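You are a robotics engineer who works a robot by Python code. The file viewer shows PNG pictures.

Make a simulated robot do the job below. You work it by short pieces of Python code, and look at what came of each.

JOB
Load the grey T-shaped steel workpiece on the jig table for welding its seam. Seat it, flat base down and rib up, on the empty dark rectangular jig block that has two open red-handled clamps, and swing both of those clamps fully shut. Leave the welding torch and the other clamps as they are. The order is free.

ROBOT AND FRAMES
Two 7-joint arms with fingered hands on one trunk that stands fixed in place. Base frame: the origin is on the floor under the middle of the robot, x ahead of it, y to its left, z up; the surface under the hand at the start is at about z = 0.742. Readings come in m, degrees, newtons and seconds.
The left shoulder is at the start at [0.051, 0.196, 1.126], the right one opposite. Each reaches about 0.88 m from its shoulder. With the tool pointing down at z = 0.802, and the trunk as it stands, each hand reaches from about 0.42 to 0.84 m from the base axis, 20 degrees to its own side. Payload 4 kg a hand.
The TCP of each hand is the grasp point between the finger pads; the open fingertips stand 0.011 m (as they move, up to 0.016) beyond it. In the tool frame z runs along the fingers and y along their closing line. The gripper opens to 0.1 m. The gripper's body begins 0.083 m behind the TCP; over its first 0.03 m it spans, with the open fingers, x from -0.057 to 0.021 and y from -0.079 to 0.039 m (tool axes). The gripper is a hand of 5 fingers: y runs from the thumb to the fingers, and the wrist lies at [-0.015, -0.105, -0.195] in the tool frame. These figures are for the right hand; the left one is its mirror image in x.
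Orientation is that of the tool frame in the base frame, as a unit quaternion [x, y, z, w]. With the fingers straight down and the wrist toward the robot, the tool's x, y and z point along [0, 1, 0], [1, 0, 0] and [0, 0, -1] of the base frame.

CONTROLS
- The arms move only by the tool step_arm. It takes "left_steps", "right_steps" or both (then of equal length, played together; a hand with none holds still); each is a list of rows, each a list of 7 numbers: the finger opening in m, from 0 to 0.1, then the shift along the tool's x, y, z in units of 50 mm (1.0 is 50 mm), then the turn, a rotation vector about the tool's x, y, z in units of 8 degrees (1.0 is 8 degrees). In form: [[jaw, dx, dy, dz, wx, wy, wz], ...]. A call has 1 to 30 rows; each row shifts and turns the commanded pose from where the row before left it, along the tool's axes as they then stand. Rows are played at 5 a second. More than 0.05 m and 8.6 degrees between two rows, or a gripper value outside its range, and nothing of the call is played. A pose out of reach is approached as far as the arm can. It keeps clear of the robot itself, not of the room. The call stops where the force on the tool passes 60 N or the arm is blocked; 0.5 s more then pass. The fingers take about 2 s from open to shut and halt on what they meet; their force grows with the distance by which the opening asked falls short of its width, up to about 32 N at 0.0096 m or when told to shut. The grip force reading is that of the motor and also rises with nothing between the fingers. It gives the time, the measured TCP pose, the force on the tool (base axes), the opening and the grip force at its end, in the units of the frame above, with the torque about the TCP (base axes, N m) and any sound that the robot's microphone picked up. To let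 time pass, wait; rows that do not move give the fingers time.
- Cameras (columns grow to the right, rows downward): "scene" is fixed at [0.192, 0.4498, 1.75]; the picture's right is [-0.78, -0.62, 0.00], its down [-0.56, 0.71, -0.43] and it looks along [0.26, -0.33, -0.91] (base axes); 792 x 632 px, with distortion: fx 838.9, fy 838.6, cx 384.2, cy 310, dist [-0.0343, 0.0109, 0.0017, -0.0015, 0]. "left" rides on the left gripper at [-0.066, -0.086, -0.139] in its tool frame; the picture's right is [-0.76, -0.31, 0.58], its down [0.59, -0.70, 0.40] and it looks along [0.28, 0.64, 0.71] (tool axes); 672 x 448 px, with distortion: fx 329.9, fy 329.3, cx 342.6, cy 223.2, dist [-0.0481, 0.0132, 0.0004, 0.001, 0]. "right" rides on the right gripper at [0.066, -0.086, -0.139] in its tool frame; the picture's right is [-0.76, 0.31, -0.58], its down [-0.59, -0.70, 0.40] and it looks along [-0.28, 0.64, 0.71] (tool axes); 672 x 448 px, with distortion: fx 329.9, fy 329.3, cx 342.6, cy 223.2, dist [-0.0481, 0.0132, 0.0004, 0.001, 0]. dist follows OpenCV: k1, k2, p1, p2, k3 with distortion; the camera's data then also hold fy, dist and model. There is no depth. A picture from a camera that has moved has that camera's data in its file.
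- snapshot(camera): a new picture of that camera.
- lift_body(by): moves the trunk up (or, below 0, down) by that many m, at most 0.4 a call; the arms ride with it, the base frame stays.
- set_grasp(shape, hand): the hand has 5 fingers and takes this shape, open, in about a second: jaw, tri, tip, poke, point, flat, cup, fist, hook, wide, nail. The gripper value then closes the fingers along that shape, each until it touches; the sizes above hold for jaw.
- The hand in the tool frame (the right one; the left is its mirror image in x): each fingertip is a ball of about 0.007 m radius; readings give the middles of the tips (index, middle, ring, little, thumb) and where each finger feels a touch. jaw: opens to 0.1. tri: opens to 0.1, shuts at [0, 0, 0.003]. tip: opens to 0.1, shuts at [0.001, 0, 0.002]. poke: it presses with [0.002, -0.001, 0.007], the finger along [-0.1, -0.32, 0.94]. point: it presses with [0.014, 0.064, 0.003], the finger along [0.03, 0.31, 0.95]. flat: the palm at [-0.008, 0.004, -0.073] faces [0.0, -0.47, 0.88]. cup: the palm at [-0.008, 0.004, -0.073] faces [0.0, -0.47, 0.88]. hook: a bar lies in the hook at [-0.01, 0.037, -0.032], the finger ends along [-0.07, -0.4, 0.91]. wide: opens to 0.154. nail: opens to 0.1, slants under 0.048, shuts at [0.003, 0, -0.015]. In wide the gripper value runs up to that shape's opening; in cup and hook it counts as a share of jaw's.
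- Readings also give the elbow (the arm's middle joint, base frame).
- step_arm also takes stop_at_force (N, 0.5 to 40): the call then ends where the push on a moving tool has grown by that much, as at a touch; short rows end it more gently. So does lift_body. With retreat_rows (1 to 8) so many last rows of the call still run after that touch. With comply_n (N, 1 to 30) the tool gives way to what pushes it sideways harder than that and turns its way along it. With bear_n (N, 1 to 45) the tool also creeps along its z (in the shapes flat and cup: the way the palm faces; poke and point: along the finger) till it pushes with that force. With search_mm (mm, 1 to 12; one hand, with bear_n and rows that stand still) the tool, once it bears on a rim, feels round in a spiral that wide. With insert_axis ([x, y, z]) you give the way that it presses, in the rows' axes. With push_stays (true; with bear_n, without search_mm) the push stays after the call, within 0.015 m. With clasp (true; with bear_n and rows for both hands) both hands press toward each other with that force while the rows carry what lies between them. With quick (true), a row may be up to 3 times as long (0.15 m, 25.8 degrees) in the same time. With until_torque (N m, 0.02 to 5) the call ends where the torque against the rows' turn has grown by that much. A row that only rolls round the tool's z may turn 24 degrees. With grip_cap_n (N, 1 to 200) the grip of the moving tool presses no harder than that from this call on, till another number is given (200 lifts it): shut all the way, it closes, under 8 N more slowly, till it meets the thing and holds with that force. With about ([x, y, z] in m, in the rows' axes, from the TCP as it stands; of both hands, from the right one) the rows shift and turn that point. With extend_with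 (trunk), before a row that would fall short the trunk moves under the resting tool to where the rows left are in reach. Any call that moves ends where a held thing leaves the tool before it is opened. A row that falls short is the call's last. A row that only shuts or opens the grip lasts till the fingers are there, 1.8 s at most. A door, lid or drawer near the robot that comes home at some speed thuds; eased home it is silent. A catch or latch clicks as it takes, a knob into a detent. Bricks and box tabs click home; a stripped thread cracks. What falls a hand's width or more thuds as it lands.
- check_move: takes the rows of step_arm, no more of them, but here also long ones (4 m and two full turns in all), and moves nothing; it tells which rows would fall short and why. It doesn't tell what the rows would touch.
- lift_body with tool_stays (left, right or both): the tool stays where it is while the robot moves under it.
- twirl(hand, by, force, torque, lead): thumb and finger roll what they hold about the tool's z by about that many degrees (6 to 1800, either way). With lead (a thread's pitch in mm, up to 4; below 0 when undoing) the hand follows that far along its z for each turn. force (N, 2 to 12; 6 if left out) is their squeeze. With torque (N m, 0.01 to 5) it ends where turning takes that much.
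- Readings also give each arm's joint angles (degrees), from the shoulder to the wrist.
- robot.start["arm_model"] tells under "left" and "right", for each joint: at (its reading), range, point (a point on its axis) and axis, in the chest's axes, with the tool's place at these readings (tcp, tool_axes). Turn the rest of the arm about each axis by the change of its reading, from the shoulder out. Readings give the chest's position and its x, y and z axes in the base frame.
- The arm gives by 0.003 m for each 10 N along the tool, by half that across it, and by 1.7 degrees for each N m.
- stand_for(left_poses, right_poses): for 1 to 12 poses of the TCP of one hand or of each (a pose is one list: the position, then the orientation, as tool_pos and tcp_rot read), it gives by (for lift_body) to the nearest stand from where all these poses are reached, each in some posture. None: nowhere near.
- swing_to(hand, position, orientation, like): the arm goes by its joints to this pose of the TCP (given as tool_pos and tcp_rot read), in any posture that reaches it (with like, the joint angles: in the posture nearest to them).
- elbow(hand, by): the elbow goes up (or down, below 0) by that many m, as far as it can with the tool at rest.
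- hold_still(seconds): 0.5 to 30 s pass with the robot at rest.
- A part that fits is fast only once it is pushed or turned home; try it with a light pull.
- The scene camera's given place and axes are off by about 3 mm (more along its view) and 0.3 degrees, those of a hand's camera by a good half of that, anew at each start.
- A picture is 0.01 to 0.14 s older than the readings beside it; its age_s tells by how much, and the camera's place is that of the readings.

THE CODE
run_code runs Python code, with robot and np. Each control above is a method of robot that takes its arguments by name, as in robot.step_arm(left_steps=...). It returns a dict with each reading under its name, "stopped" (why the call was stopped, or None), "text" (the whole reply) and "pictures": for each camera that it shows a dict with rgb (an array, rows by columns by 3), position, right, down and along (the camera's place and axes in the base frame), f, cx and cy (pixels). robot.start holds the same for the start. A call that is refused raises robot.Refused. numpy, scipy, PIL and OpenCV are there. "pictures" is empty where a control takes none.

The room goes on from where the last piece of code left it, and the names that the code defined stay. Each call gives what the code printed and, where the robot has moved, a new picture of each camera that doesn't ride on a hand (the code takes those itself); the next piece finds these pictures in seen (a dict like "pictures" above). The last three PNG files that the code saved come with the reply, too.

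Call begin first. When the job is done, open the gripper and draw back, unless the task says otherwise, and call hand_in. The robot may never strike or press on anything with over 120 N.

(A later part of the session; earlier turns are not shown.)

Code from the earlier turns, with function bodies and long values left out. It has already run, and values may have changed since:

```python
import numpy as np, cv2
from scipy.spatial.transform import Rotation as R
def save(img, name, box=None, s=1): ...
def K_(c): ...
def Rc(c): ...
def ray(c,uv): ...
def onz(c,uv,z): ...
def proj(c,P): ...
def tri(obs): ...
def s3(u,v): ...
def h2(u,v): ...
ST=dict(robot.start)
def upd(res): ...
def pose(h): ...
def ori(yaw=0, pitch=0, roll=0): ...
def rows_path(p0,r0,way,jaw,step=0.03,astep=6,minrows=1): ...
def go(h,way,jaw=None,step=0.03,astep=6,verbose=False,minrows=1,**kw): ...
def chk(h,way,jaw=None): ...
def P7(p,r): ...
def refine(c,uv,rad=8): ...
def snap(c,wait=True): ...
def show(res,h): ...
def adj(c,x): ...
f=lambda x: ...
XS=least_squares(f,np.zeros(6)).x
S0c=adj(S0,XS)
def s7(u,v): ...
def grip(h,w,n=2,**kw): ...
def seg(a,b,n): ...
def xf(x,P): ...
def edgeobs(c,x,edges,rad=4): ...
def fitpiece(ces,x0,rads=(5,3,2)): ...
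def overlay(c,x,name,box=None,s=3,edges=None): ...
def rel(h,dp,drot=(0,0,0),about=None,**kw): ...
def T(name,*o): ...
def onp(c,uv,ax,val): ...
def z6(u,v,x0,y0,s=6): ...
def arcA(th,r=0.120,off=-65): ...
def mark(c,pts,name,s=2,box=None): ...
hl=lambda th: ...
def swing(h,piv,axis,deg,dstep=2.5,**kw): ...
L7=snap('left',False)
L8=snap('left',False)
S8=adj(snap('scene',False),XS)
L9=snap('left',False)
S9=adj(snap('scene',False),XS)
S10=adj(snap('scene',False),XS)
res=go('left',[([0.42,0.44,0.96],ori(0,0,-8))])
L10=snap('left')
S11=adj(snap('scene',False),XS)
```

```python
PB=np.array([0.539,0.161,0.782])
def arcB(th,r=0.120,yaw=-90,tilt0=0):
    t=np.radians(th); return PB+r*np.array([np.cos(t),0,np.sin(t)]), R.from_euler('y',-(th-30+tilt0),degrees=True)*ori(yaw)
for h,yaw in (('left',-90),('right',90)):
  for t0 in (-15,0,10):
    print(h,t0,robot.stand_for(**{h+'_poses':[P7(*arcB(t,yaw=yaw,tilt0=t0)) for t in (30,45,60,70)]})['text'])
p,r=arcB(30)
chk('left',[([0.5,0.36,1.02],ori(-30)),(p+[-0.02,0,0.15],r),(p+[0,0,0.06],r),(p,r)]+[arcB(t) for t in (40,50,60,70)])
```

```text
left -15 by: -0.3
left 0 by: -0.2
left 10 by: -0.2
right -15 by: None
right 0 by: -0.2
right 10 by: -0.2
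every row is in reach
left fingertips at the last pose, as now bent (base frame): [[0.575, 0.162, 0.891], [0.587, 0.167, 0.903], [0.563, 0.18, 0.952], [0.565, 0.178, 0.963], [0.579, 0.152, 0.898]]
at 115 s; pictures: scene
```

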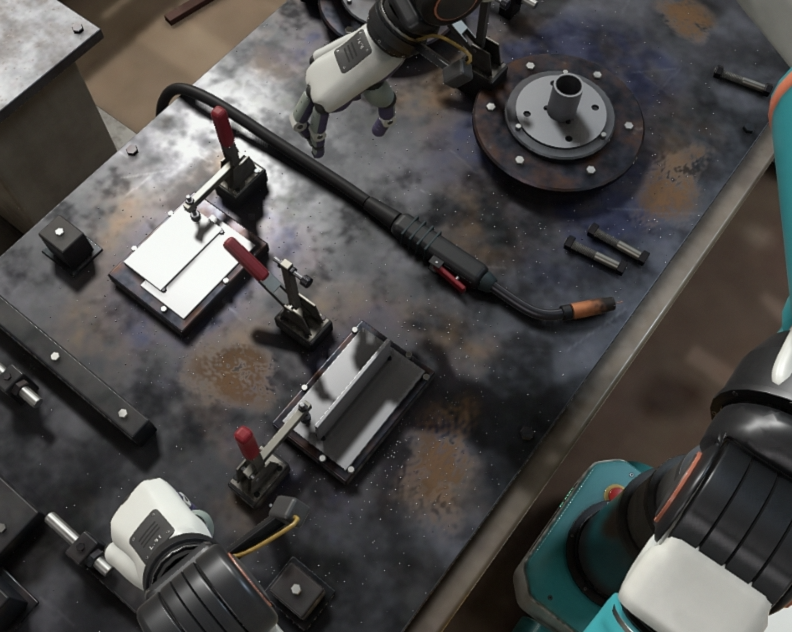

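```python
res=go('right',[([0.50,-0.10,1.04],ori(35))],jaw=0.06)
res=grip('left',0.05,2,grip_cap_n=200)
p,r=arcB(30)
res=go('left',[([0.43,0.44,1.01],ori(0,0,0)),([0.52,0.30,1.01],ori(-45))],step=0.025,astep=5); print(res['left_elbow'],res['left_joint angles'])
res=go('left',[(p+[-0.01,0,0.14],r)],step=0.025,astep=5); print(res['left_elbow'],res['left_joint angles'])
chk('left',[(p+[0,0,0.06],r),(p,r)]+[arcB(t) for t in (40,50,60,70)])
L11=snap('left'); save(L11,'a.png',s=2)
```

```text
stopped: None | pos [0.5004, -0.0993, 1.0398] rot [0.464, 0.886, 0.001, 0.002] F [-0.5, 0.7, 0.3] T [-0.01, -0.03, 0.01] w 0.0612 gf 0.0
stopped: None | pos [0.4196, 0.4407, 0.9621] rot [0.704, 0.706, -0.05, 0.05] F [-0.1, -0.9, 0.3] T [0.02, -0.02, -0.05] w 0.0535 gf 0.0
[[-0.0096, 0.0324, 0.004], [0.0095, 0.0321, 0.0032], [0.0239, -0.017, -0.0411], [0.0328, -0.0157, -0.0482], [0.0005, -0.0329, 0.0029]]
stopped: None | pos [0.5207, 0.299, 1.0091] rot [0.924, 0.382, 0.002, 0.0] F [0.3, 0.3, 1.1] T [0.0, 0.02, -0.01] w 0.0536 gf 0.0
[0.2099, 0.4827, 1.0276] [54.3, 58.3, -19.8, 104.4, 85.0, -89.8, -13.7]
stopped: None | pos [0.6321, 0.161, 0.9805] rot [1.0, 0.003, -0.001, 0.0] F [-0.3, -0.5, 0.4] T [-0.01, -0.01, -0.01] w 0.0536 gf 0.2
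[0.3621, 0.3269, 1.0513] [77.7, 25.5, -37.3, 59.7, 85.6, -101.5, -61.0]
every row is in reach
left fingertips at the last pose, as now bent (base frame): [[0.576, 0.13, 0.887], [0.59, 0.13, 0.899], [0.572, 0.179, 0.943], [0.574, 0.178, 0.955], [0.583, 0.195, 0.894]]
at 124 s; pictures: scene, a.png
```

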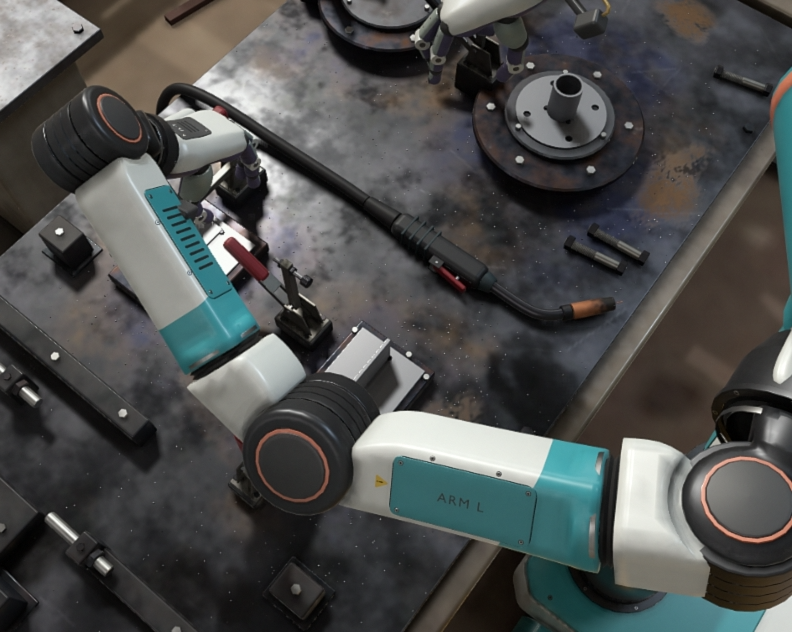

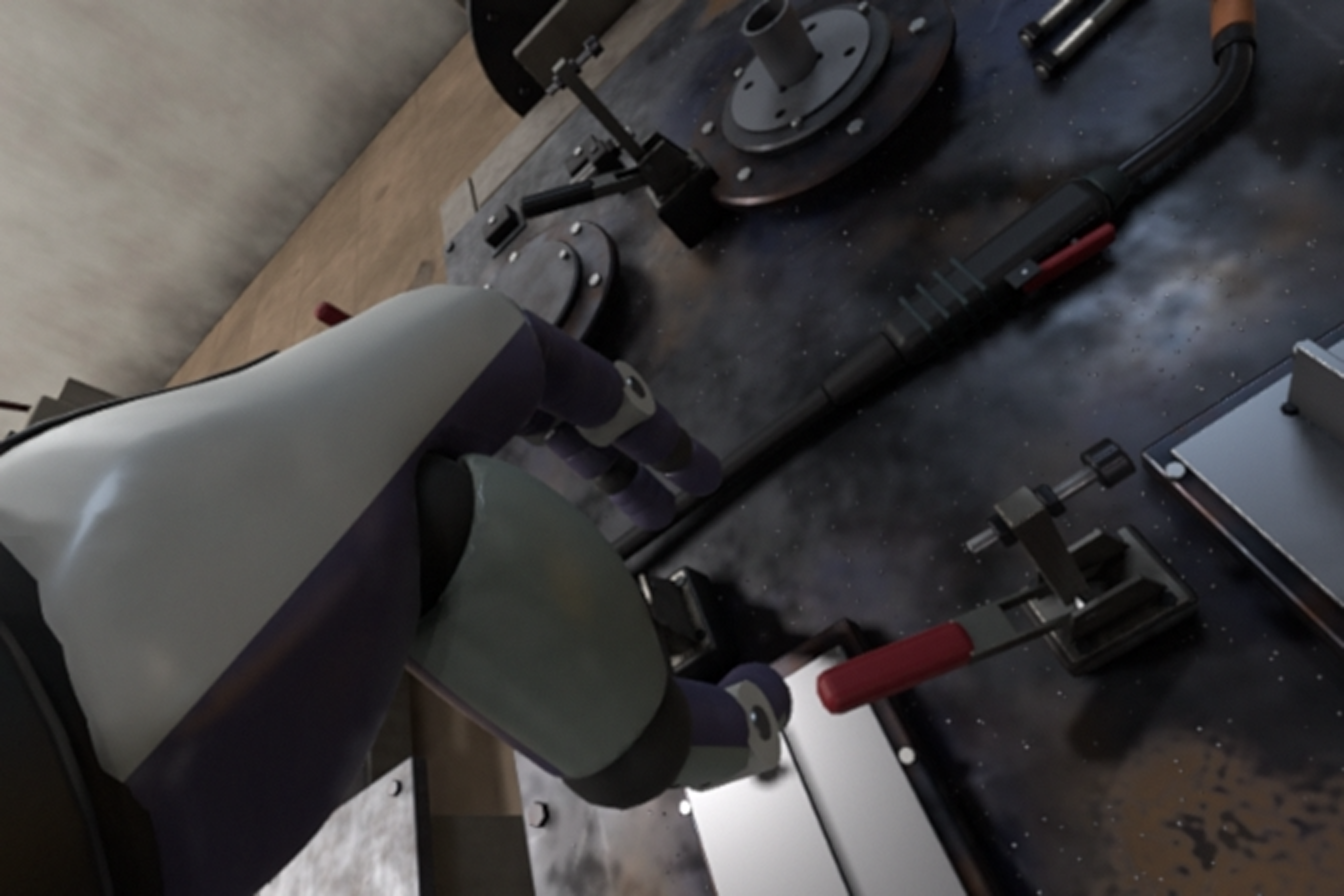

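```python
def clearA():
    p,r=pose('left'); w=p+r.apply([0.015,-0.105,-0.195]); e=np.array(ST['left_elbow']); q=np.array([0.456,0.341,0.922])
    t=np.clip((q-e)@(w-e)/((w-e)@(w-e)),0,1); d=np.linalg.norm(e+t*(w-e)-q); print('elbow',e,'wrist',w,'axis dist to handle A',round(d,3),ST['left_joint angles']); return d
clearA()
res=upd(robot.elbow(hand='left',by=0.12)); show(res,'left'); clearA()
p,r=arcB(30)
chk('left',[(p+[0,0,0.06],r),(p,r)]+[arcB(t) for t in (40,50,60)])
res=go('left',[(p+[0,0,0.09],r)],step=0.01); clearA()
```

```text
elbow [0.361  0.3262 1.0537] wrist [0.6471 0.2662 1.1762] axis dist to handle A 0.16 [77.8, 25.5, -37.3, 59.6, 85.7, -101.8, -61.4]
stopped: None | pos [0.6334, 0.1614, 0.9803] rot [1.0, -0.001, -0.002, -0.002] F [1.1, 0.2, 0.3] T [0.01, 0.03, 0.01] w 0.0536 gf 0.0
elbow [0.3458 0.3692 1.1725] wrist [0.6494 0.2656 1.1757] axis dist to handle A 0.252 [107.2, 35.0, -101.4, 60.1, 134.8, -76.0, -70.2]
every row is in reach
left fingertips at the last pose, as now bent (base frame): [[0.593, 0.129, 0.88], [0.608, 0.129, 0.889], [0.598, 0.178, 0.935], [0.602, 0.177, 0.946], [0.6, 0.194, 0.885]]
stopped: None | pos [0.6418, 0.1624, 0.933] rot [1.0, 0.004, 0.0, 0.003] F [0.3, -0.2, -0.1] T [0.0, -0.01, 0.01] w 0.0536 gf 0.0
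elbow [0.3492 0.3612 1.1424] wrist [0.656  0.2687 1.1274] axis dist to handle A 0.215 [101.6, 34.1, -100.0, 57.7, 133.1, -73.1, -73.2]
at 128 s; pictures: scene
```

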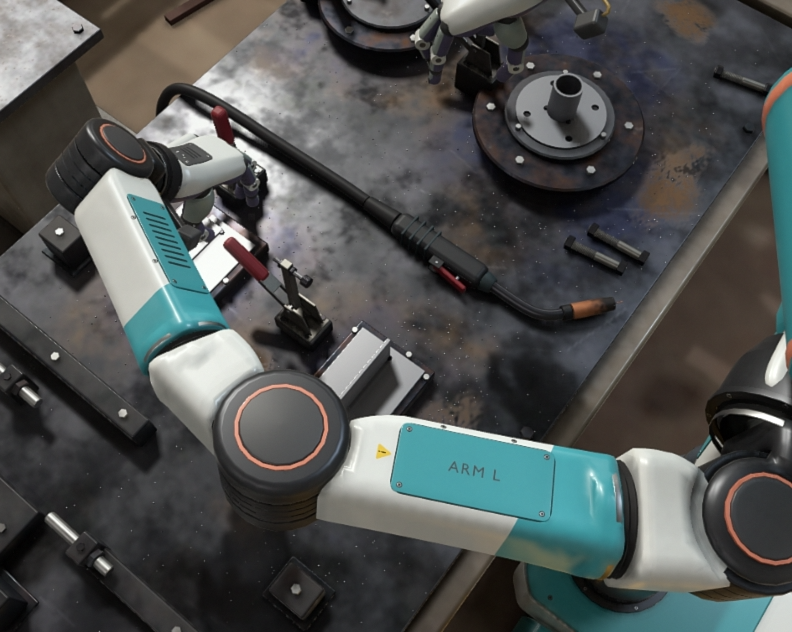

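```python
pB=np.array([0.640,0.161,0.839]); rB=ori(-90)
res=go('left',[(pB+[0,0,0.04],rB)],step=0.01); clearA()
L12=snap('left'); mark(L12,[arcB(29.5,r_)[0] for r_ in (0,0.04,0.08,0.12,0.138)],'a.png')
res=go('left',[(pB,rB)],step=0.006,stop_at_force=5); clearA()
L13=snap('left'); mark(L13,[arcB(29.5,r_)[0] for r_ in (0,0.04,0.08,0.12,0.138)],'b.png'); print(ST['left_tool_pos'],ST['left_tcp_rot'])
```

```text
stopped: None | pos [0.6398, 0.1604, 0.8792] rot [1.0, -0.002, 0.003, 0.0] F [0.5, 0.6, 0.0] T [-0.05, 0.0, 0.01] w 0.0536 gf 0.0
elbow [0.3533 0.3637 1.1186] wrist [0.654  0.2653 1.0743] axis dist to handle A 0.18 [97.8, 34.0, -102.1, 58.3, 133.3, -68.6, -76.5]
stopped: None | pos [0.6401, 0.1604, 0.8386] rot [1.0, -0.001, 0.0, -0.003] F [-0.4, -0.6, 0.0] T [-0.01, -0.04, -0.01] w 0.0536 gf 0.0
elbow [0.3569 0.3571 1.0976] wrist [0.6553 0.2642 1.0342] axis dist to handle A 0.153 [93.6, 32.5, -102.2, 55.5, 133.0, -66.7, -79.4]
[0.6404, 0.1604, 0.8388] [1.0, -0.001, 0.0, -0.003]
at 133 s; pictures: scene, a.png, b.png
```

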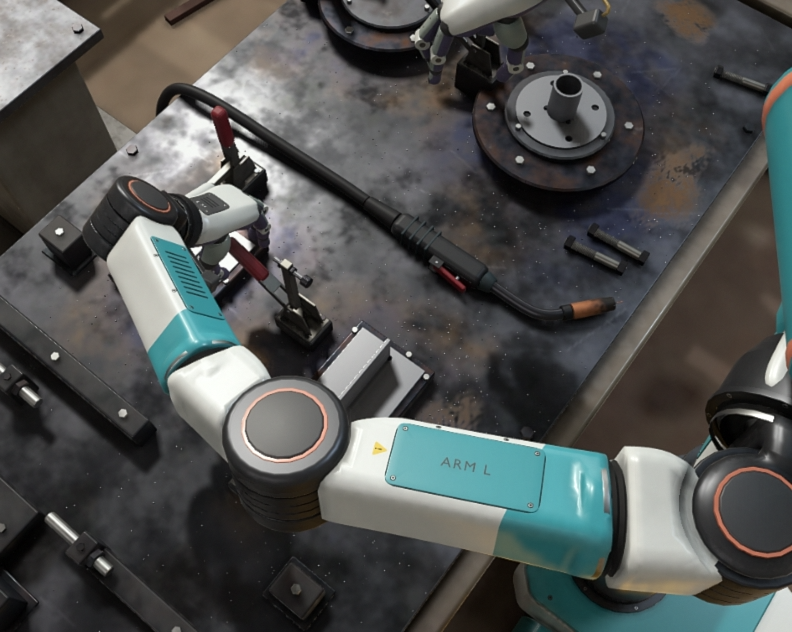

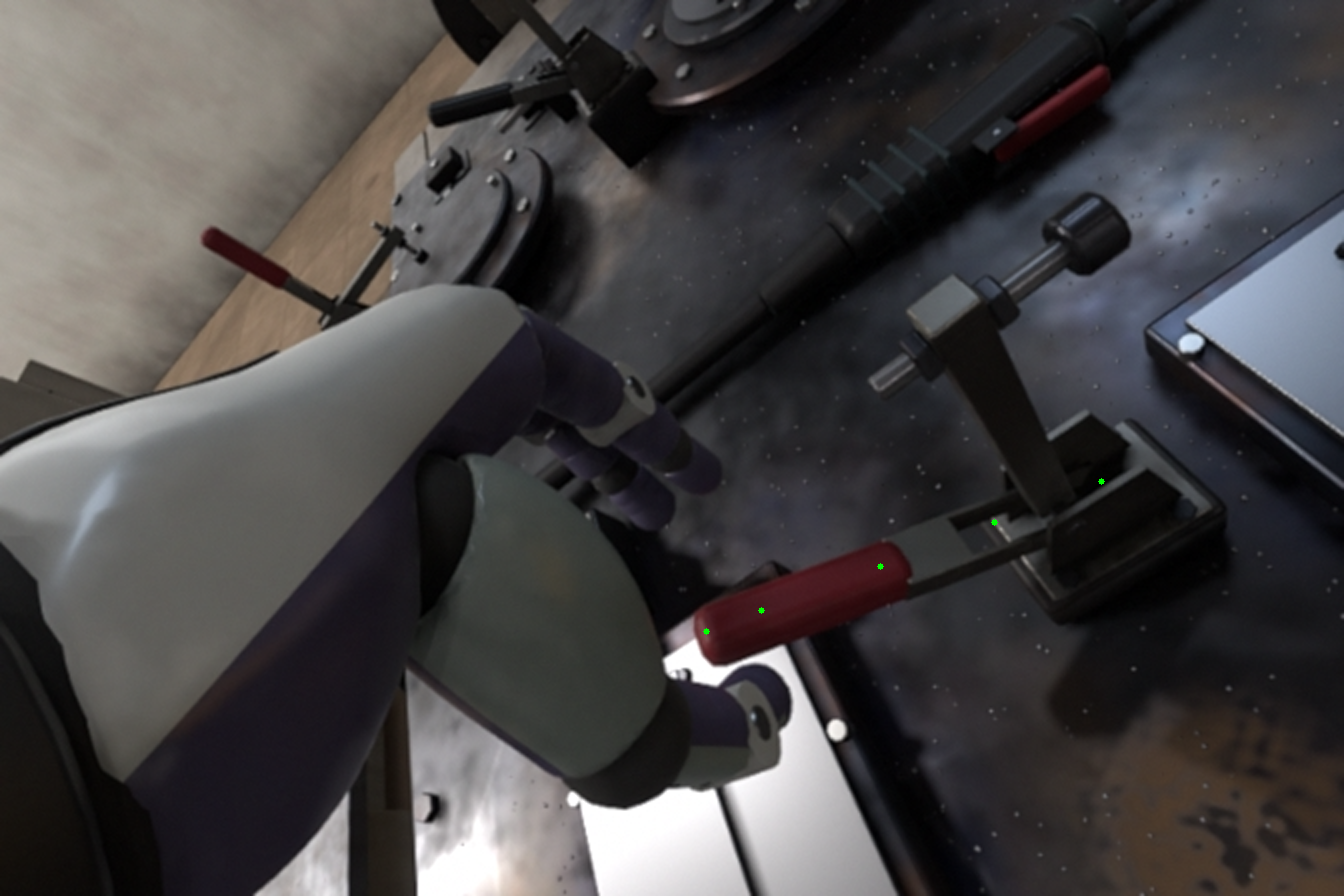

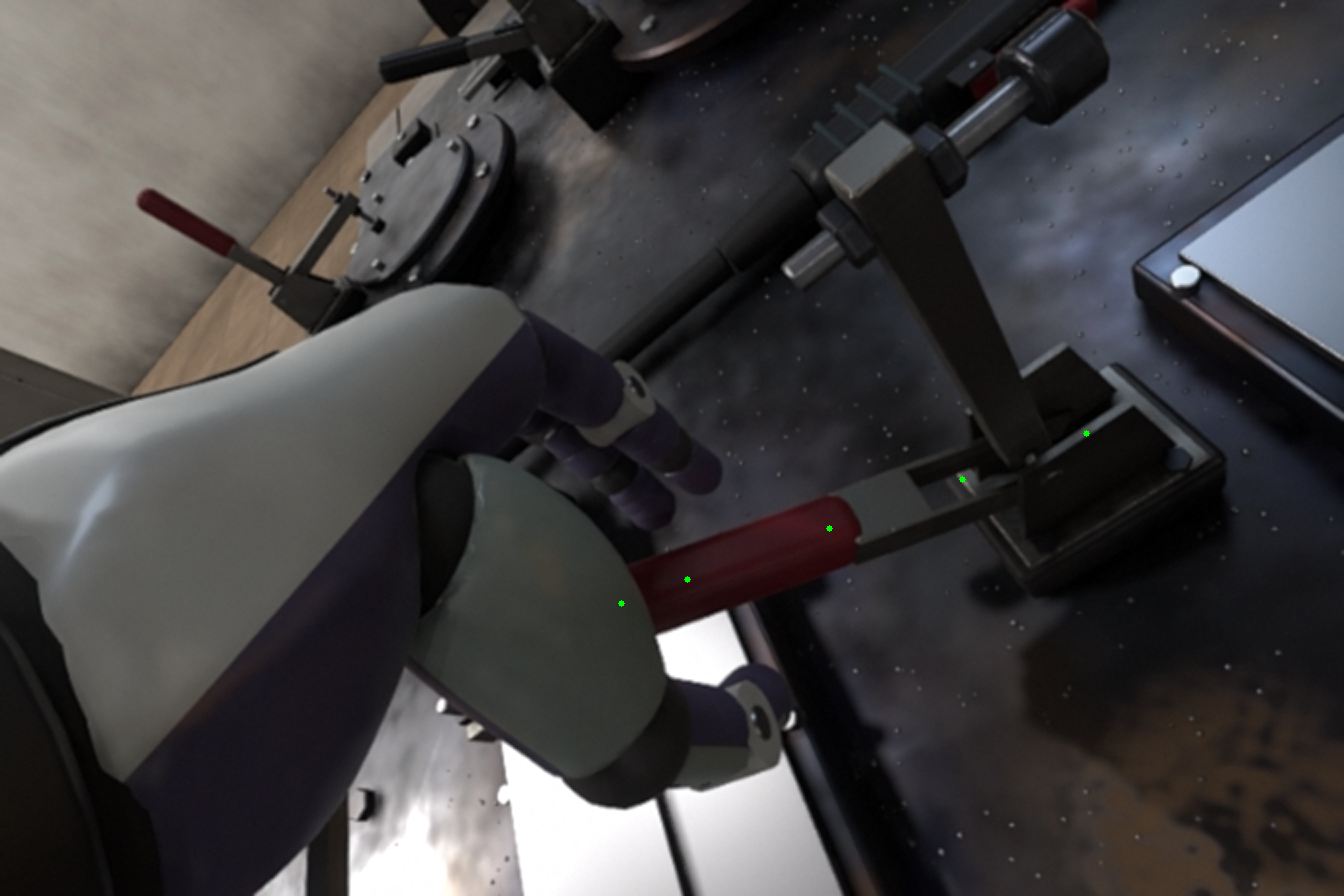

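```python
res=grip('left',0.0,6,grip_cap_n=10)
res=upd(robot.hold_still(seconds=0.5)); show(res,'left'); print(res['left_mean force'],res['left_fingertips'])
L14=snap('left',False); save(L14,'a.png',s=2)
if np.linalg.norm(res['left_mean force'])<6 and res['left_grip_width']>0.006:
    PB=np.array([0.540,0.161,0.781])
    res=swing('left',PB,[0,-1,0],18,stop_at_force=10); clearA()
    L15=snap('left',False); save(L15,'b.png',s=2)
```

```text
stopped: None | pos [0.6403, 0.1599, 0.8386] rot [1.0, -0.001, 0.0, -0.003] F [-0.3, -2.3, 1.0] T [0.01, 0.02, 0.02] w 0.0144 gf 10.2
   ! left_touch: [[-0.0091, 0.0104, 0.0037], [0.0083, 0.0102, 0.0024], -, -, [-0.0005, -0.0077, 0.003]]
[[-0.0084, 0.0133, 0.0048], [0.0086, 0.0143, 0.003], [0.0231, -0.0201, -0.0522], [0.0317, -0.0176, -0.061], [0.0006, -0.0143, 0.0028]]
stopped: None | pos [0.6403, 0.1599, 0.8387] rot [1.0, -0.001, 0.0, -0.003] F [-0.3, -2.8, 0.7] T [0.01, 0.01, 0.03] w 0.0144 gf 9.6
   ! left_touch: [[-0.0086, 0.0102, 0.0045], [0.0092, 0.0097, 0.003], -, -, [0.0005, -0.0074, 0.0029]]
[-0.8, -1.99, -0.03] [[-0.0084, 0.0133, 0.0048], [0.0086, 0.0143, 0.003], [0.0227, -0.0205, -0.055], [0.0314, -0.0171, -0.0628], [0.0006, -0.0143, 0.0028]]
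stopped: None | pos [0.6178, 0.1613, 0.866] rot [0.988, 0.001, 0.154, -0.002] F [-1.5, -2.0, -3.4] T [-0.01, -0.01, -0.01] w 0.0139 gf 10.1
   ! left_touch: [[-0.0092, 0.0109, 0.0035], [0.0095, 0.0098, 0.0028], -, -, [0.0003, -0.0075, 0.0024]]
stopped: None | pos [0.6178, 0.1614, 0.866] rot [0.988, 0.001, 0.153, -0.002] F [-2.5, -2.7, -3.3] T [0.01, -0.01, 0.02] w 0.014 gf 10.2
   ! left_touch: [[-0.0091, 0.0095, 0.004], [0.0091, 0.0095, 0.0027], -, -, [-0.0004, -0.0087, 0.0012]]
mean F [-2.74, -2.13, -3.45] [[-0.0084, 0.0133, 0.0048], [0.0086, 0.0143, 0.003], [0.0227, -0.0205, -0.055], [0.0314, -0.0171, -0.0628], [0.0005, -0.0137, 0.0017]]
elbow [0.3078 0.4278 1.1217] wrist [0.5728 0.2656 1.0568] axis dist to handle A 0.16 [99.1, 47.2, -105.0, 85.1, 121.1, -44.7, -72.9]
at 139 s; pictures: scene, a.png, b.png
```

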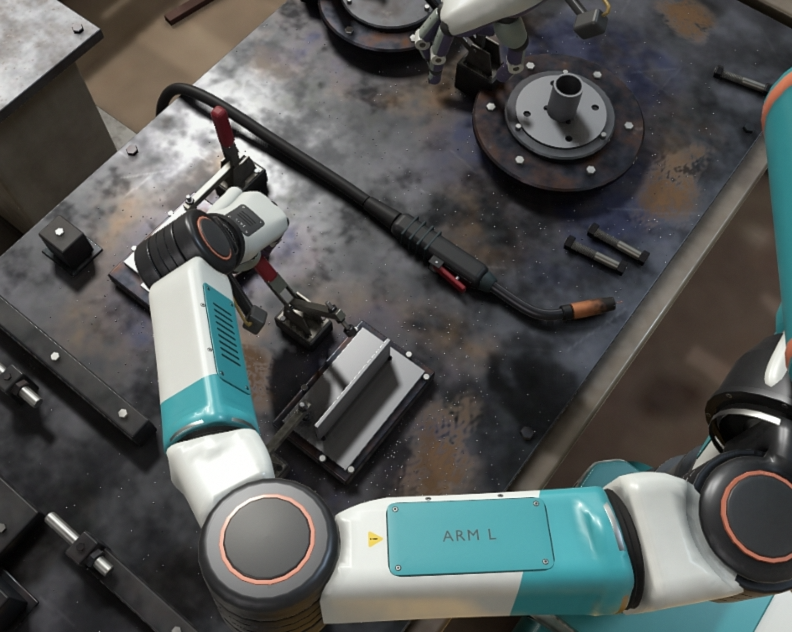

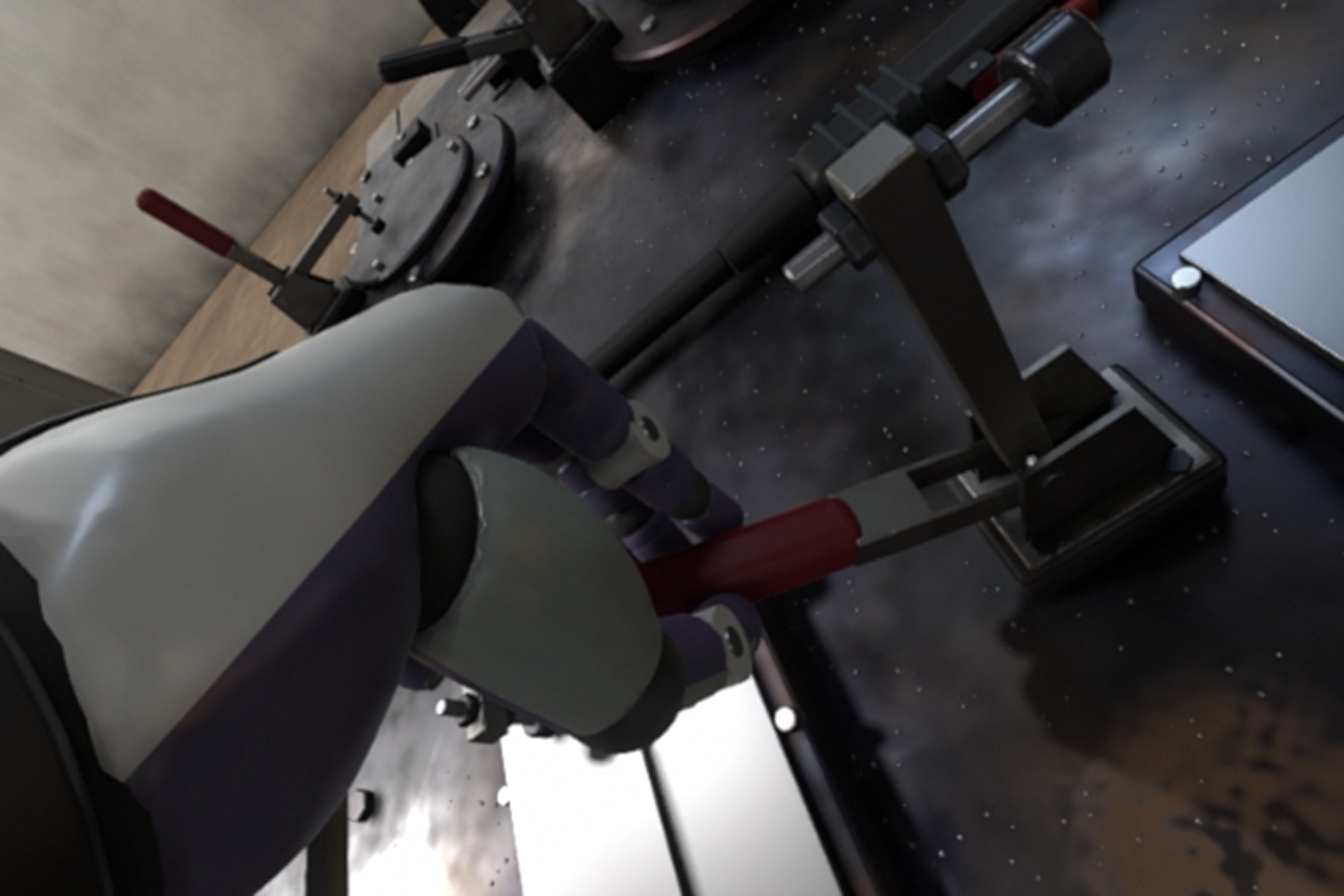

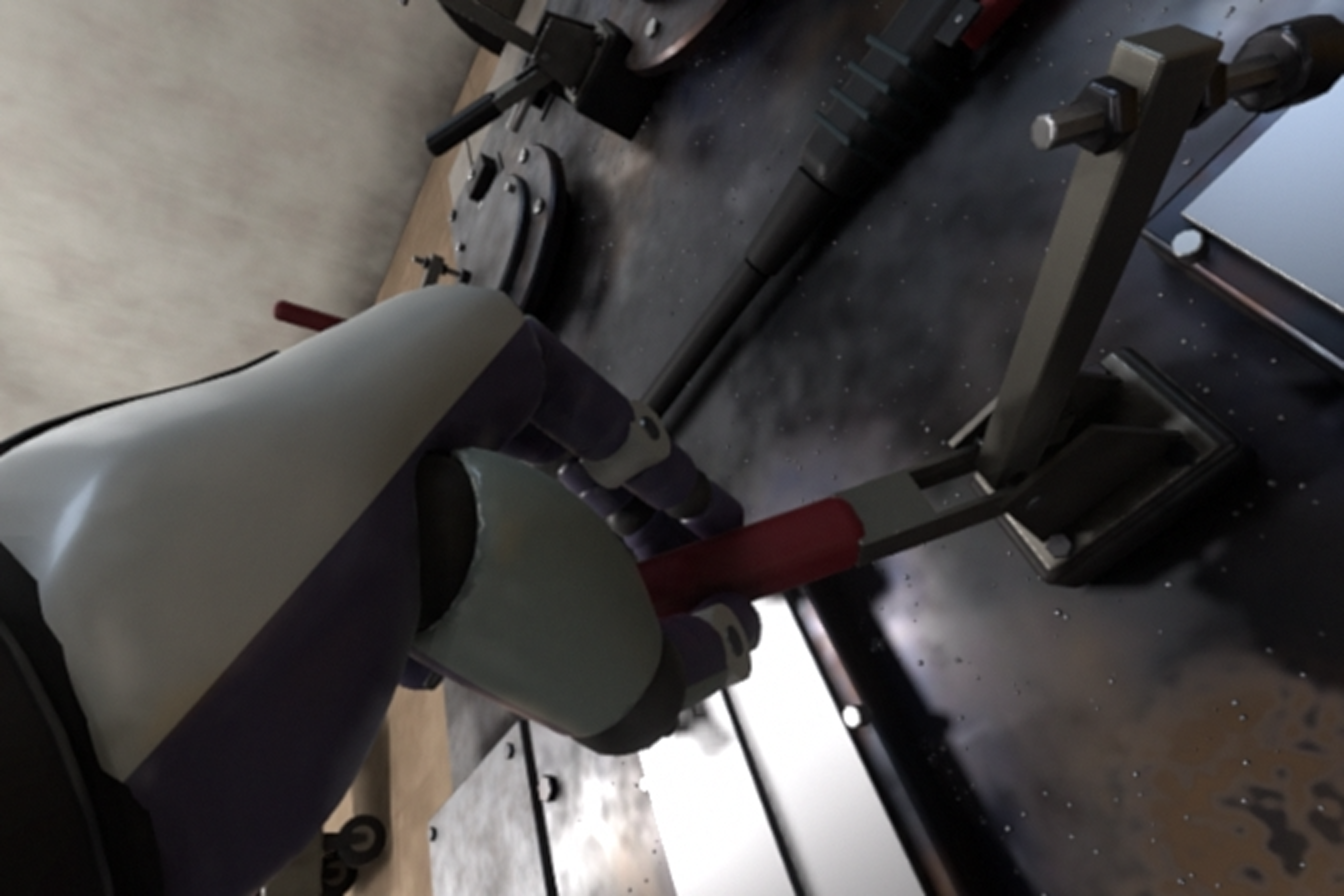

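```python
PB=np.array([0.542,0.161,0.779])
res=swing('left',PB,[0,-1,0],20,stop_at_force=10); clearA()
res=grip('left',0.05,3)
p,r=pose('left')
res=go('left',[(p+r.apply([0,0,-0.02])+[0,0,0.04],r)],step=0.01); clearA()
L16=snap('left'); save(L16,'a.png',s=2)
```

```text
stopped: None | pos [0.583, 0.1605, 0.8853] rot [0.946, 0.001, 0.324, -0.003] F [-2.3, -2.3, -6.0] T [-0.01, 0.01, 0.0] w 0.0139 gf 10.0
   ! left_touch: [[-0.0085, 0.0098, 0.0046], [0.0094, 0.0094, 0.0037], -, -, [-0.0005, -0.0074, 0.0026]]
stopped: None | pos [0.583, 0.1605, 0.8858] rot [0.946, 0.001, 0.323, -0.003] F [-2.2, -2.1, -6.3] T [-0.04, 0.01, 0.01] w 0.0139 gf 10.1
   ! left_touch: [[-0.0094, 0.01, 0.0037], [0.0092, 0.0105, 0.0033], -, -, [-0.0014, -0.0084, 0.0019]]
mean F [-1.25, -2.04, -6.35] [[-0.0084, 0.0133, 0.0048], [0.009, 0.015, 0.0037], [0.0227, -0.0205, -0.055], [0.0314, -0.0171, -0.0628], [-0.0014, -0.0133, 0.0022]]
elbow [0.2539 0.4744 1.1425] wrist [0.4752 0.2643 1.0498] axis dist to handle A 0.148 [105.8, 58.6, -114.1, 108.9, 92.4, -22.8, -55.7]
stopped: None | pos [0.5845, 0.1603, 0.8863] rot [0.946, 0.001, 0.324, -0.003] F [-0.3, 0.1, 1.8] T [-0.03, 0.01, 0.02] w 0.0515 gf 0.2
[[-0.0088, 0.0318, 0.0041], [0.0082, 0.0325, 0.003], [0.0242, -0.0165, -0.0418], [0.0329, -0.016, -0.049], [0.0, -0.0321, 0.0029]]
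stopped: None | pos [0.5712, 0.1605, 0.9428] rot [0.946, 0.001, 0.324, -0.003] F [1.0, 0.3, 0.2] T [-0.03, 0.03, -0.01] w 0.0519 gf 0.1
elbow [0.2393 0.4834 1.1646] wrist [0.4631 0.2643 1.1066] axis dist to handle A 0.199 [109.6, 61.3, -110.3, 112.5, 94.0, -29.3, -53.8]
at 146 s; pictures: scene, a.png
```

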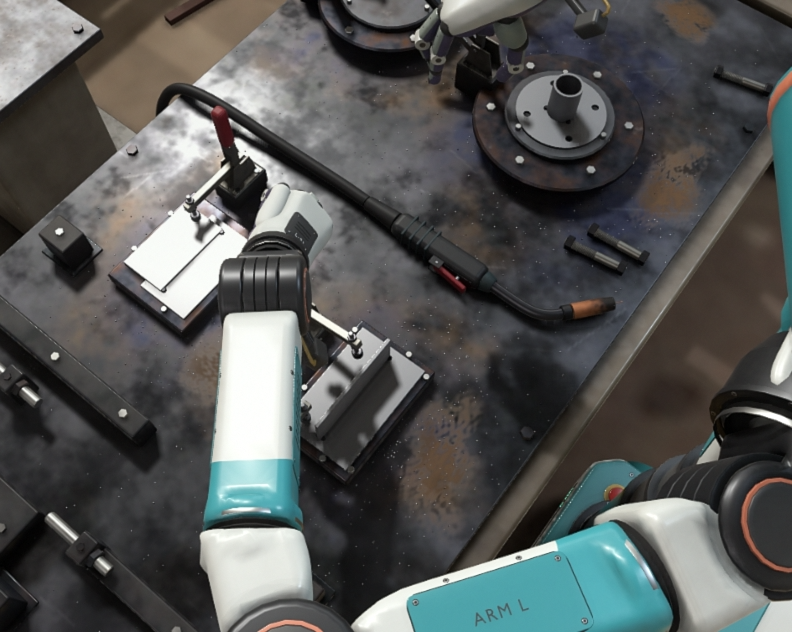

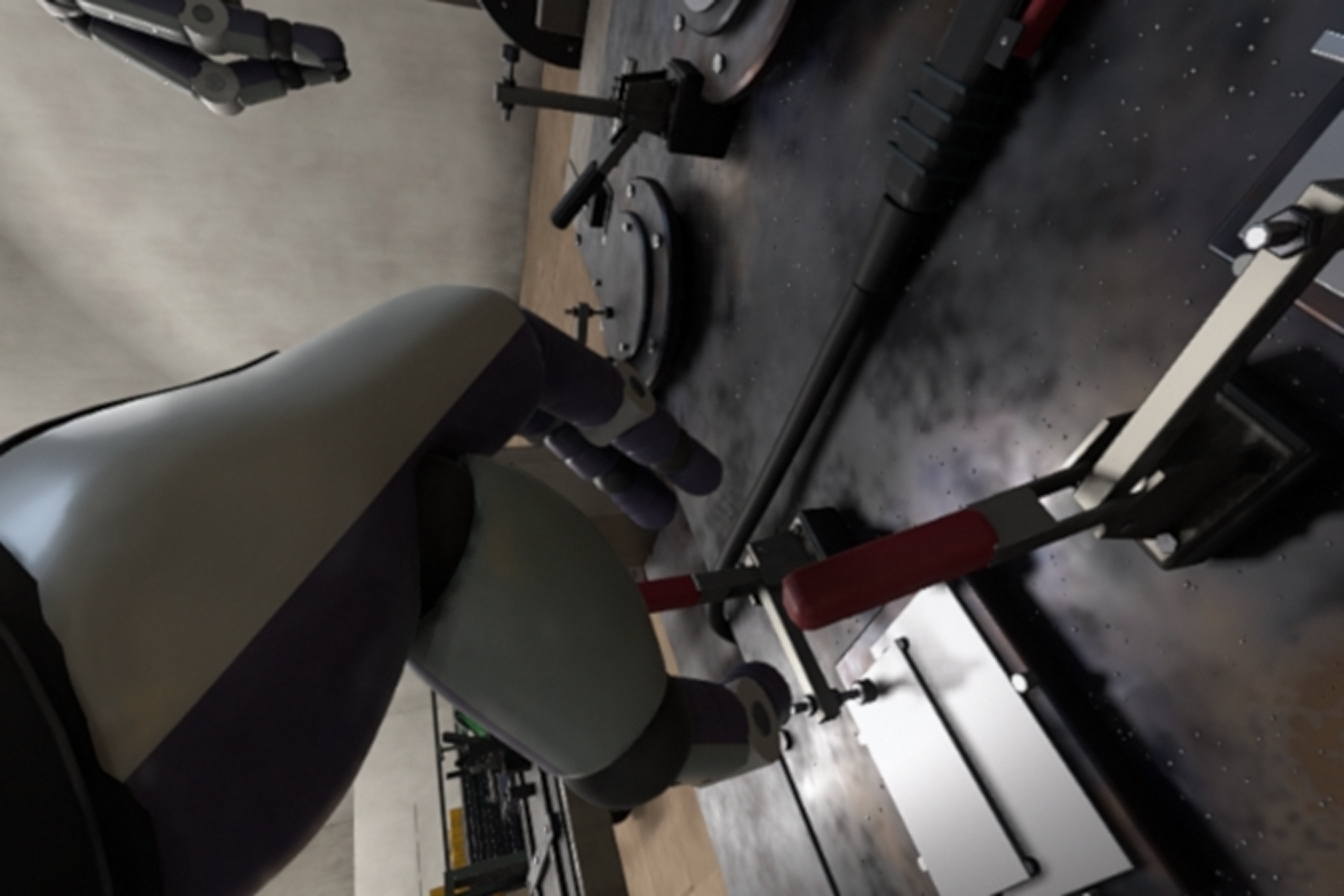

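```python
rP=R.from_euler('y',8,degrees=True)*ori(-90)
chk('left',[([0.63,0.166,0.95],rP),([0.63,0.166,0.892],rP),([0.555,0.166,0.896],rP)])
res=grip('left',0.0,4,grip_cap_n=20)
res=go('left',[([0.632,0.166,0.95],rP)],step=0.015,astep=4); clearA()
res=go('left',[([0.630,0.166,0.890],rP)],step=0.006,stop_at_force=5); clearA()
L17=snap('left'); save(L17,'a.png',s=2); print(ST['left_tool_pos'],ST['left_fingertips'])
res=go('left',[([0.595,0.166,0.892],rP),([0.580,0.166,0.896],rP)],step=0.003,stop_at_force=12); clearA()
L18=snap('left'); save(L18,'b.png',s=2); show(ST,'left'); print(ST['left_mean force'],ST['left_fingertips'])
```

```text
every row is in reach
left fingertips at the last pose, as now bent (base frame): [[0.546, 0.134, 0.895], [0.563, 0.134, 0.892], [0.585, 0.183, 0.934], [0.595, 0.182, 0.941], [0.555, 0.198, 0.894]]
stopped: None | pos [0.5713, 0.1603, 0.9425] rot [0.946, 0.001, 0.324, -0.003] F [-0.4, -0.4, -0.2] T [0.03, 0.03, 0.01] w 0.0 gf 19.9
[[-0.0111, -0.0008, -0.0007], [0.01, -0.0004, 0.0016], [0.0224, -0.019, -0.0495], [0.0314, -0.0182, -0.0595], [-0.001, -0.0003, 0.0009]]
stopped: None | pos [0.6321, 0.1668, 0.9515] rot [0.998, -0.003, -0.07, 0.0] F [0.1, -0.1, 0.9] T [0.01, -0.01, -0.02] w 0.0 gf 20.2
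elbow [0.363  0.3393 1.1561] wrist [0.6748 0.2716 1.1425] axis dist to handle A 0.231 [101.9, 29.5, -101.6, 47.9, 137.5, -83.4, -73.2]
stopped: None | pos [0.6295, 0.1644, 0.8882] rot [0.998, 0.002, -0.069, 0.001] F [0.2, 0.4, -0.5] T [0.01, 0.03, 0.03] w 0.0 gf 20.0
elbow [0.3626 0.3375 1.1275] wrist [0.6708 0.2699 1.0791] axis dist to handle A 0.191 [95.7, 29.7, -101.5, 48.5, 136.0, -78.2, -76.0]
[0.6295, 0.1646, 0.8883] [[-0.0102, 0.0005, -0.0001], [0.0103, -0.0048, -0.0012], [0.0234, -0.0195, -0.0539], [0.0314, -0.0174, -0.0605], [-0.0004, 0.006, -0.0017]]
stopped: None | pos [0.5812, 0.1662, 0.8978] rot [0.998, -0.002, -0.07, 0.001] F [0.7, -0.7, -0.2] T [0.01, 0.0, 0.0] w 0.0 gf 20.1
   ! left_touch: [[-0.013, 0.0065, -0.0131], -, -, -, -]
elbow [0.333  0.3941 1.1354] wrist [0.6237 0.2715 1.0886] axis dist to handle A 0.191 [97.7, 40.0, -101.2, 68.9, 132.8, -72.2, -68.1]
stopped: None | pos [0.5812, 0.1662, 0.8976] rot [0.998, -0.002, -0.07, 0.001] F [0.7, 0.0, -0.4] T [0.0, 0.01, 0.0] w 0.0 gf 19.7
   ! left_touch: [[-0.0131, 0.0064, -0.0127], -, -, -, -]
[0.86, -0.06, 0.13] [[-0.0089, 0.0021, 0.002], [0.0093, -0.005, -0.0014], [0.0222, -0.0192, -0.0496], [0.0314, -0.0173, -0.0567], [-0.0004, 0.006, -0.0017]]
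at 162 s; pictures: scene, a.png, b.png
```

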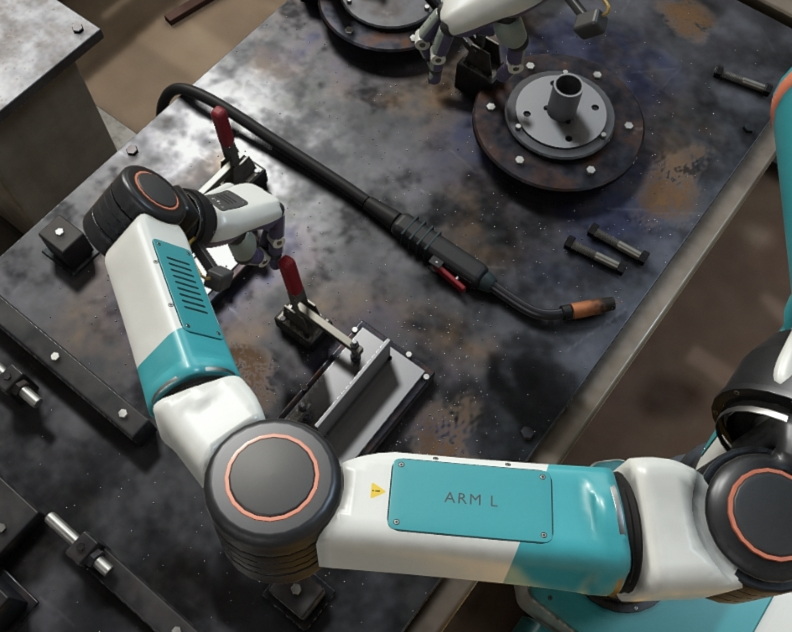

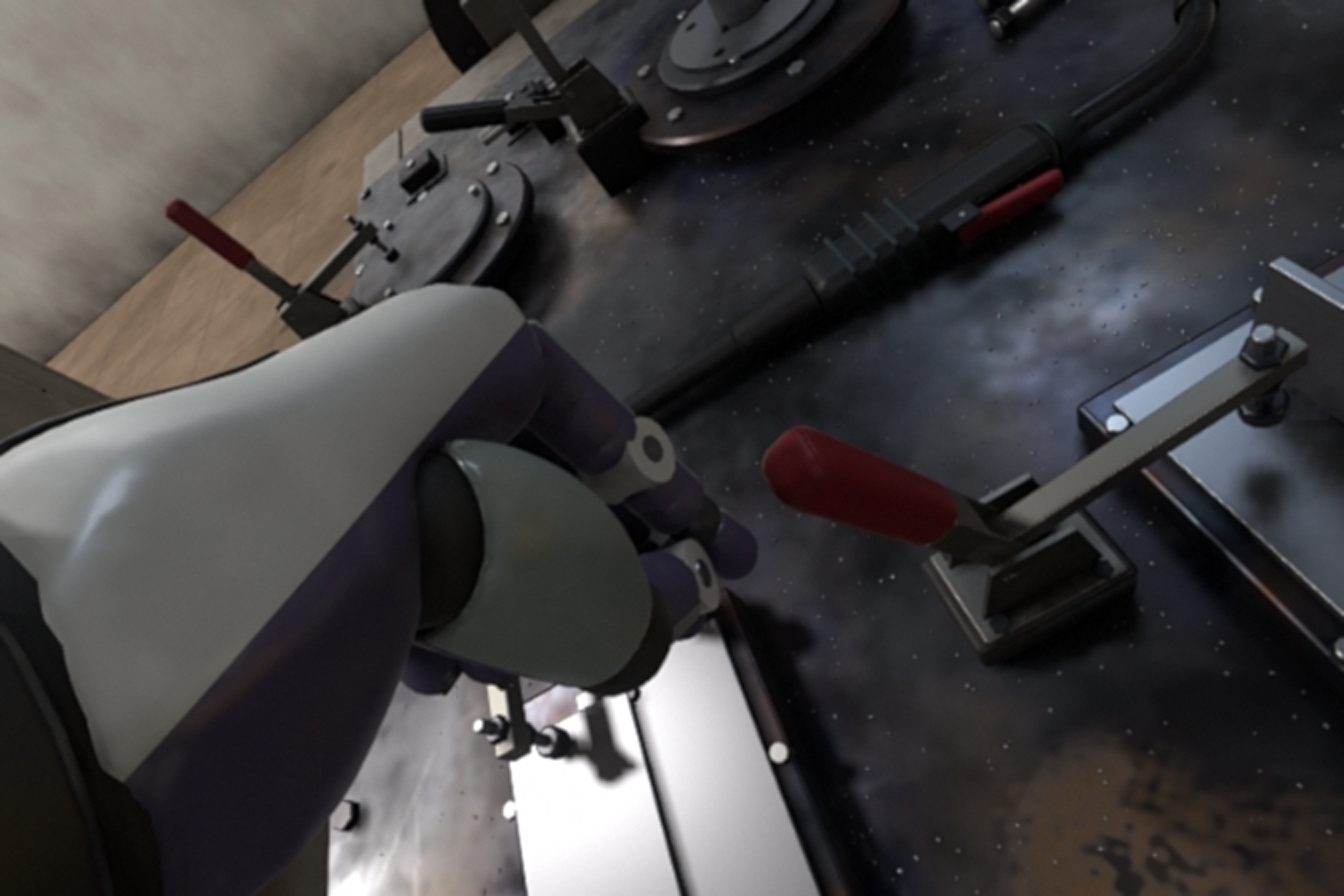

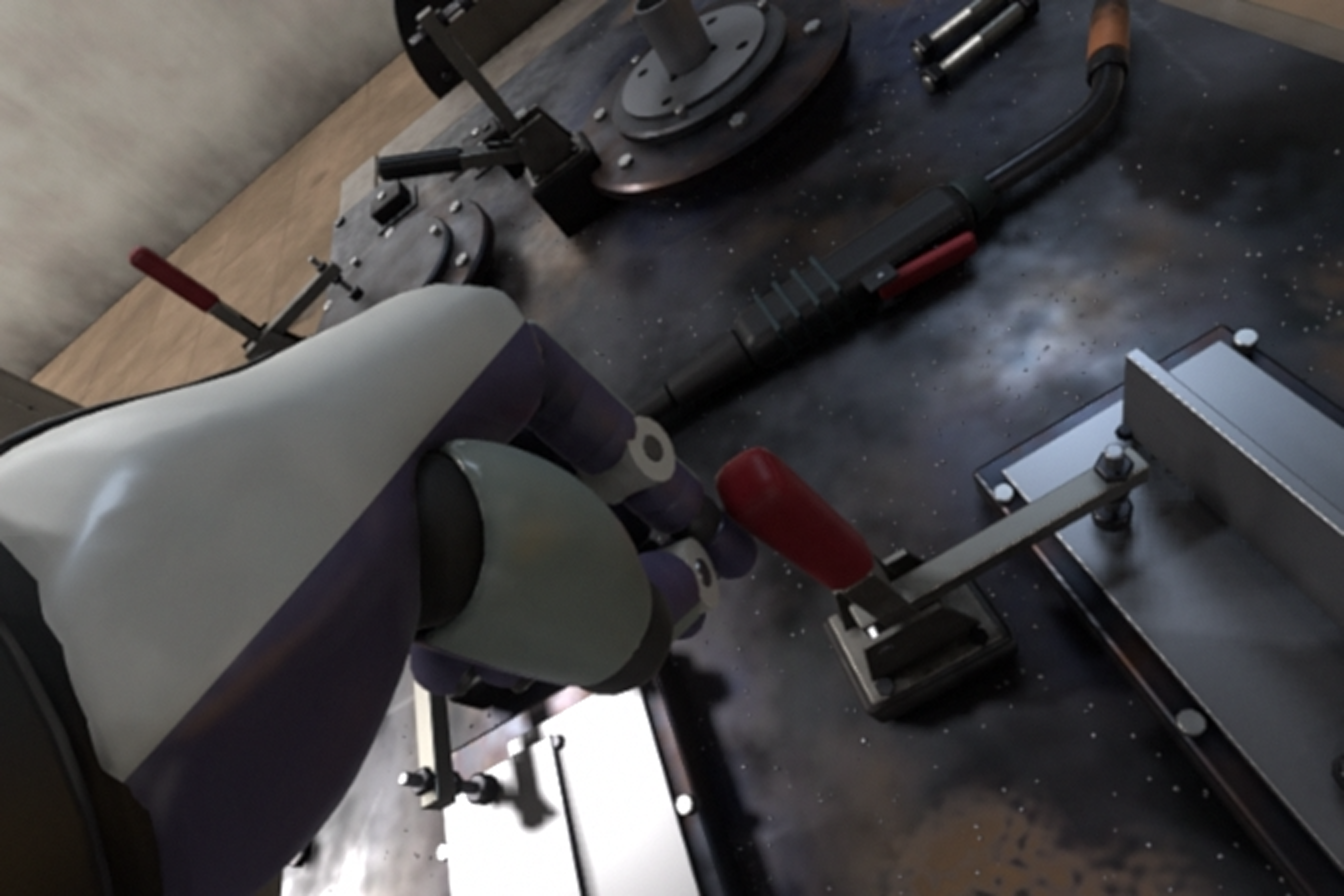

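```python
for i in range(18):
    p,r=pose('left')
    res=upd(robot.step_arm(left_steps=rows_path(p,r,[(p+[-0.002,0,-0.0003 if i<5 else 0],r)],0.0,minrows=2)+[[0,0,0,0,0,0,0]]*3))
    print(res['stopped'],res['left_tool_pos'],res['left_mean force'],res['left_fingertips'][0],res.get('left_touch'))
    if np.linalg.norm(res['left_mean force'])>15 or res['stopped']: break
L19=snap('left',False); save(L19,'a.png',s=2)
S12=adj(snap('scene',False),XS); save(S12,'b.png',(240,220,440,420),4)
```

```text
None [0.5777, 0.1647, 0.8974] [0.94, 0.49, -0.47] [-0.0089, 0.0021, 0.002] [[-0.0132, 0.0067, -0.0131], None, None, None, None]
None [0.5774, 0.1668, 0.8966] [3.37, -0.59, 0.57] [-0.0089, 0.0021, 0.002] [[-0.0149, 0.0054, -0.0133], None, None, None, None]
None [0.5781, 0.1646, 0.8947] [4.88, -0.68, -0.13] [-0.0095, 0.0012, -0.0005] [[-0.0144, 0.0061, -0.0139], None, None, None, None]
None [0.5743, 0.1668, 0.895] [6.69, -0.27, 0.7] [-0.008, 0.0011, -0.0007] [[-0.0136, 0.0056, -0.0149], None, None, None, None]
None [0.5741, 0.1659, 0.895] [10.14, -1.19, 0.48] [-0.008, 0.0011, -0.0007] [[-0.0129, 0.0064, -0.0137], None, None, None, None]
None [0.572, 0.1666, 0.896] [11.42, -1.34, 0.4] [-0.0078, 0.0002, -0.0006] [[-0.0127, 0.0064, -0.0145], None, None, None, None]
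None [0.5663, 0.1658, 0.8956] [1.77, 0.09, -0.15] [-0.0088, 0.0014, -0.0004] None
None [0.5661, 0.1665, 0.8964] [3.66, -0.36, -0.53] [-0.0072, 0.0008, -0.0003] None
None [0.5662, 0.1662, 0.8962] [7.79, -0.4, -0.18] [-0.0072, 0.0008, -0.0003] None
None [0.566, 0.1663, 0.8965] [11.87, -0.87, -0.5] [-0.0077, 0.0003, -0.0006] None
None [0.5647, 0.1663, 0.8962] [15.56, -1.3, -1.07] [-0.0077, 0.0003, -0.0006] None
at 182 s; pictures: scene, a.png, b.png
```

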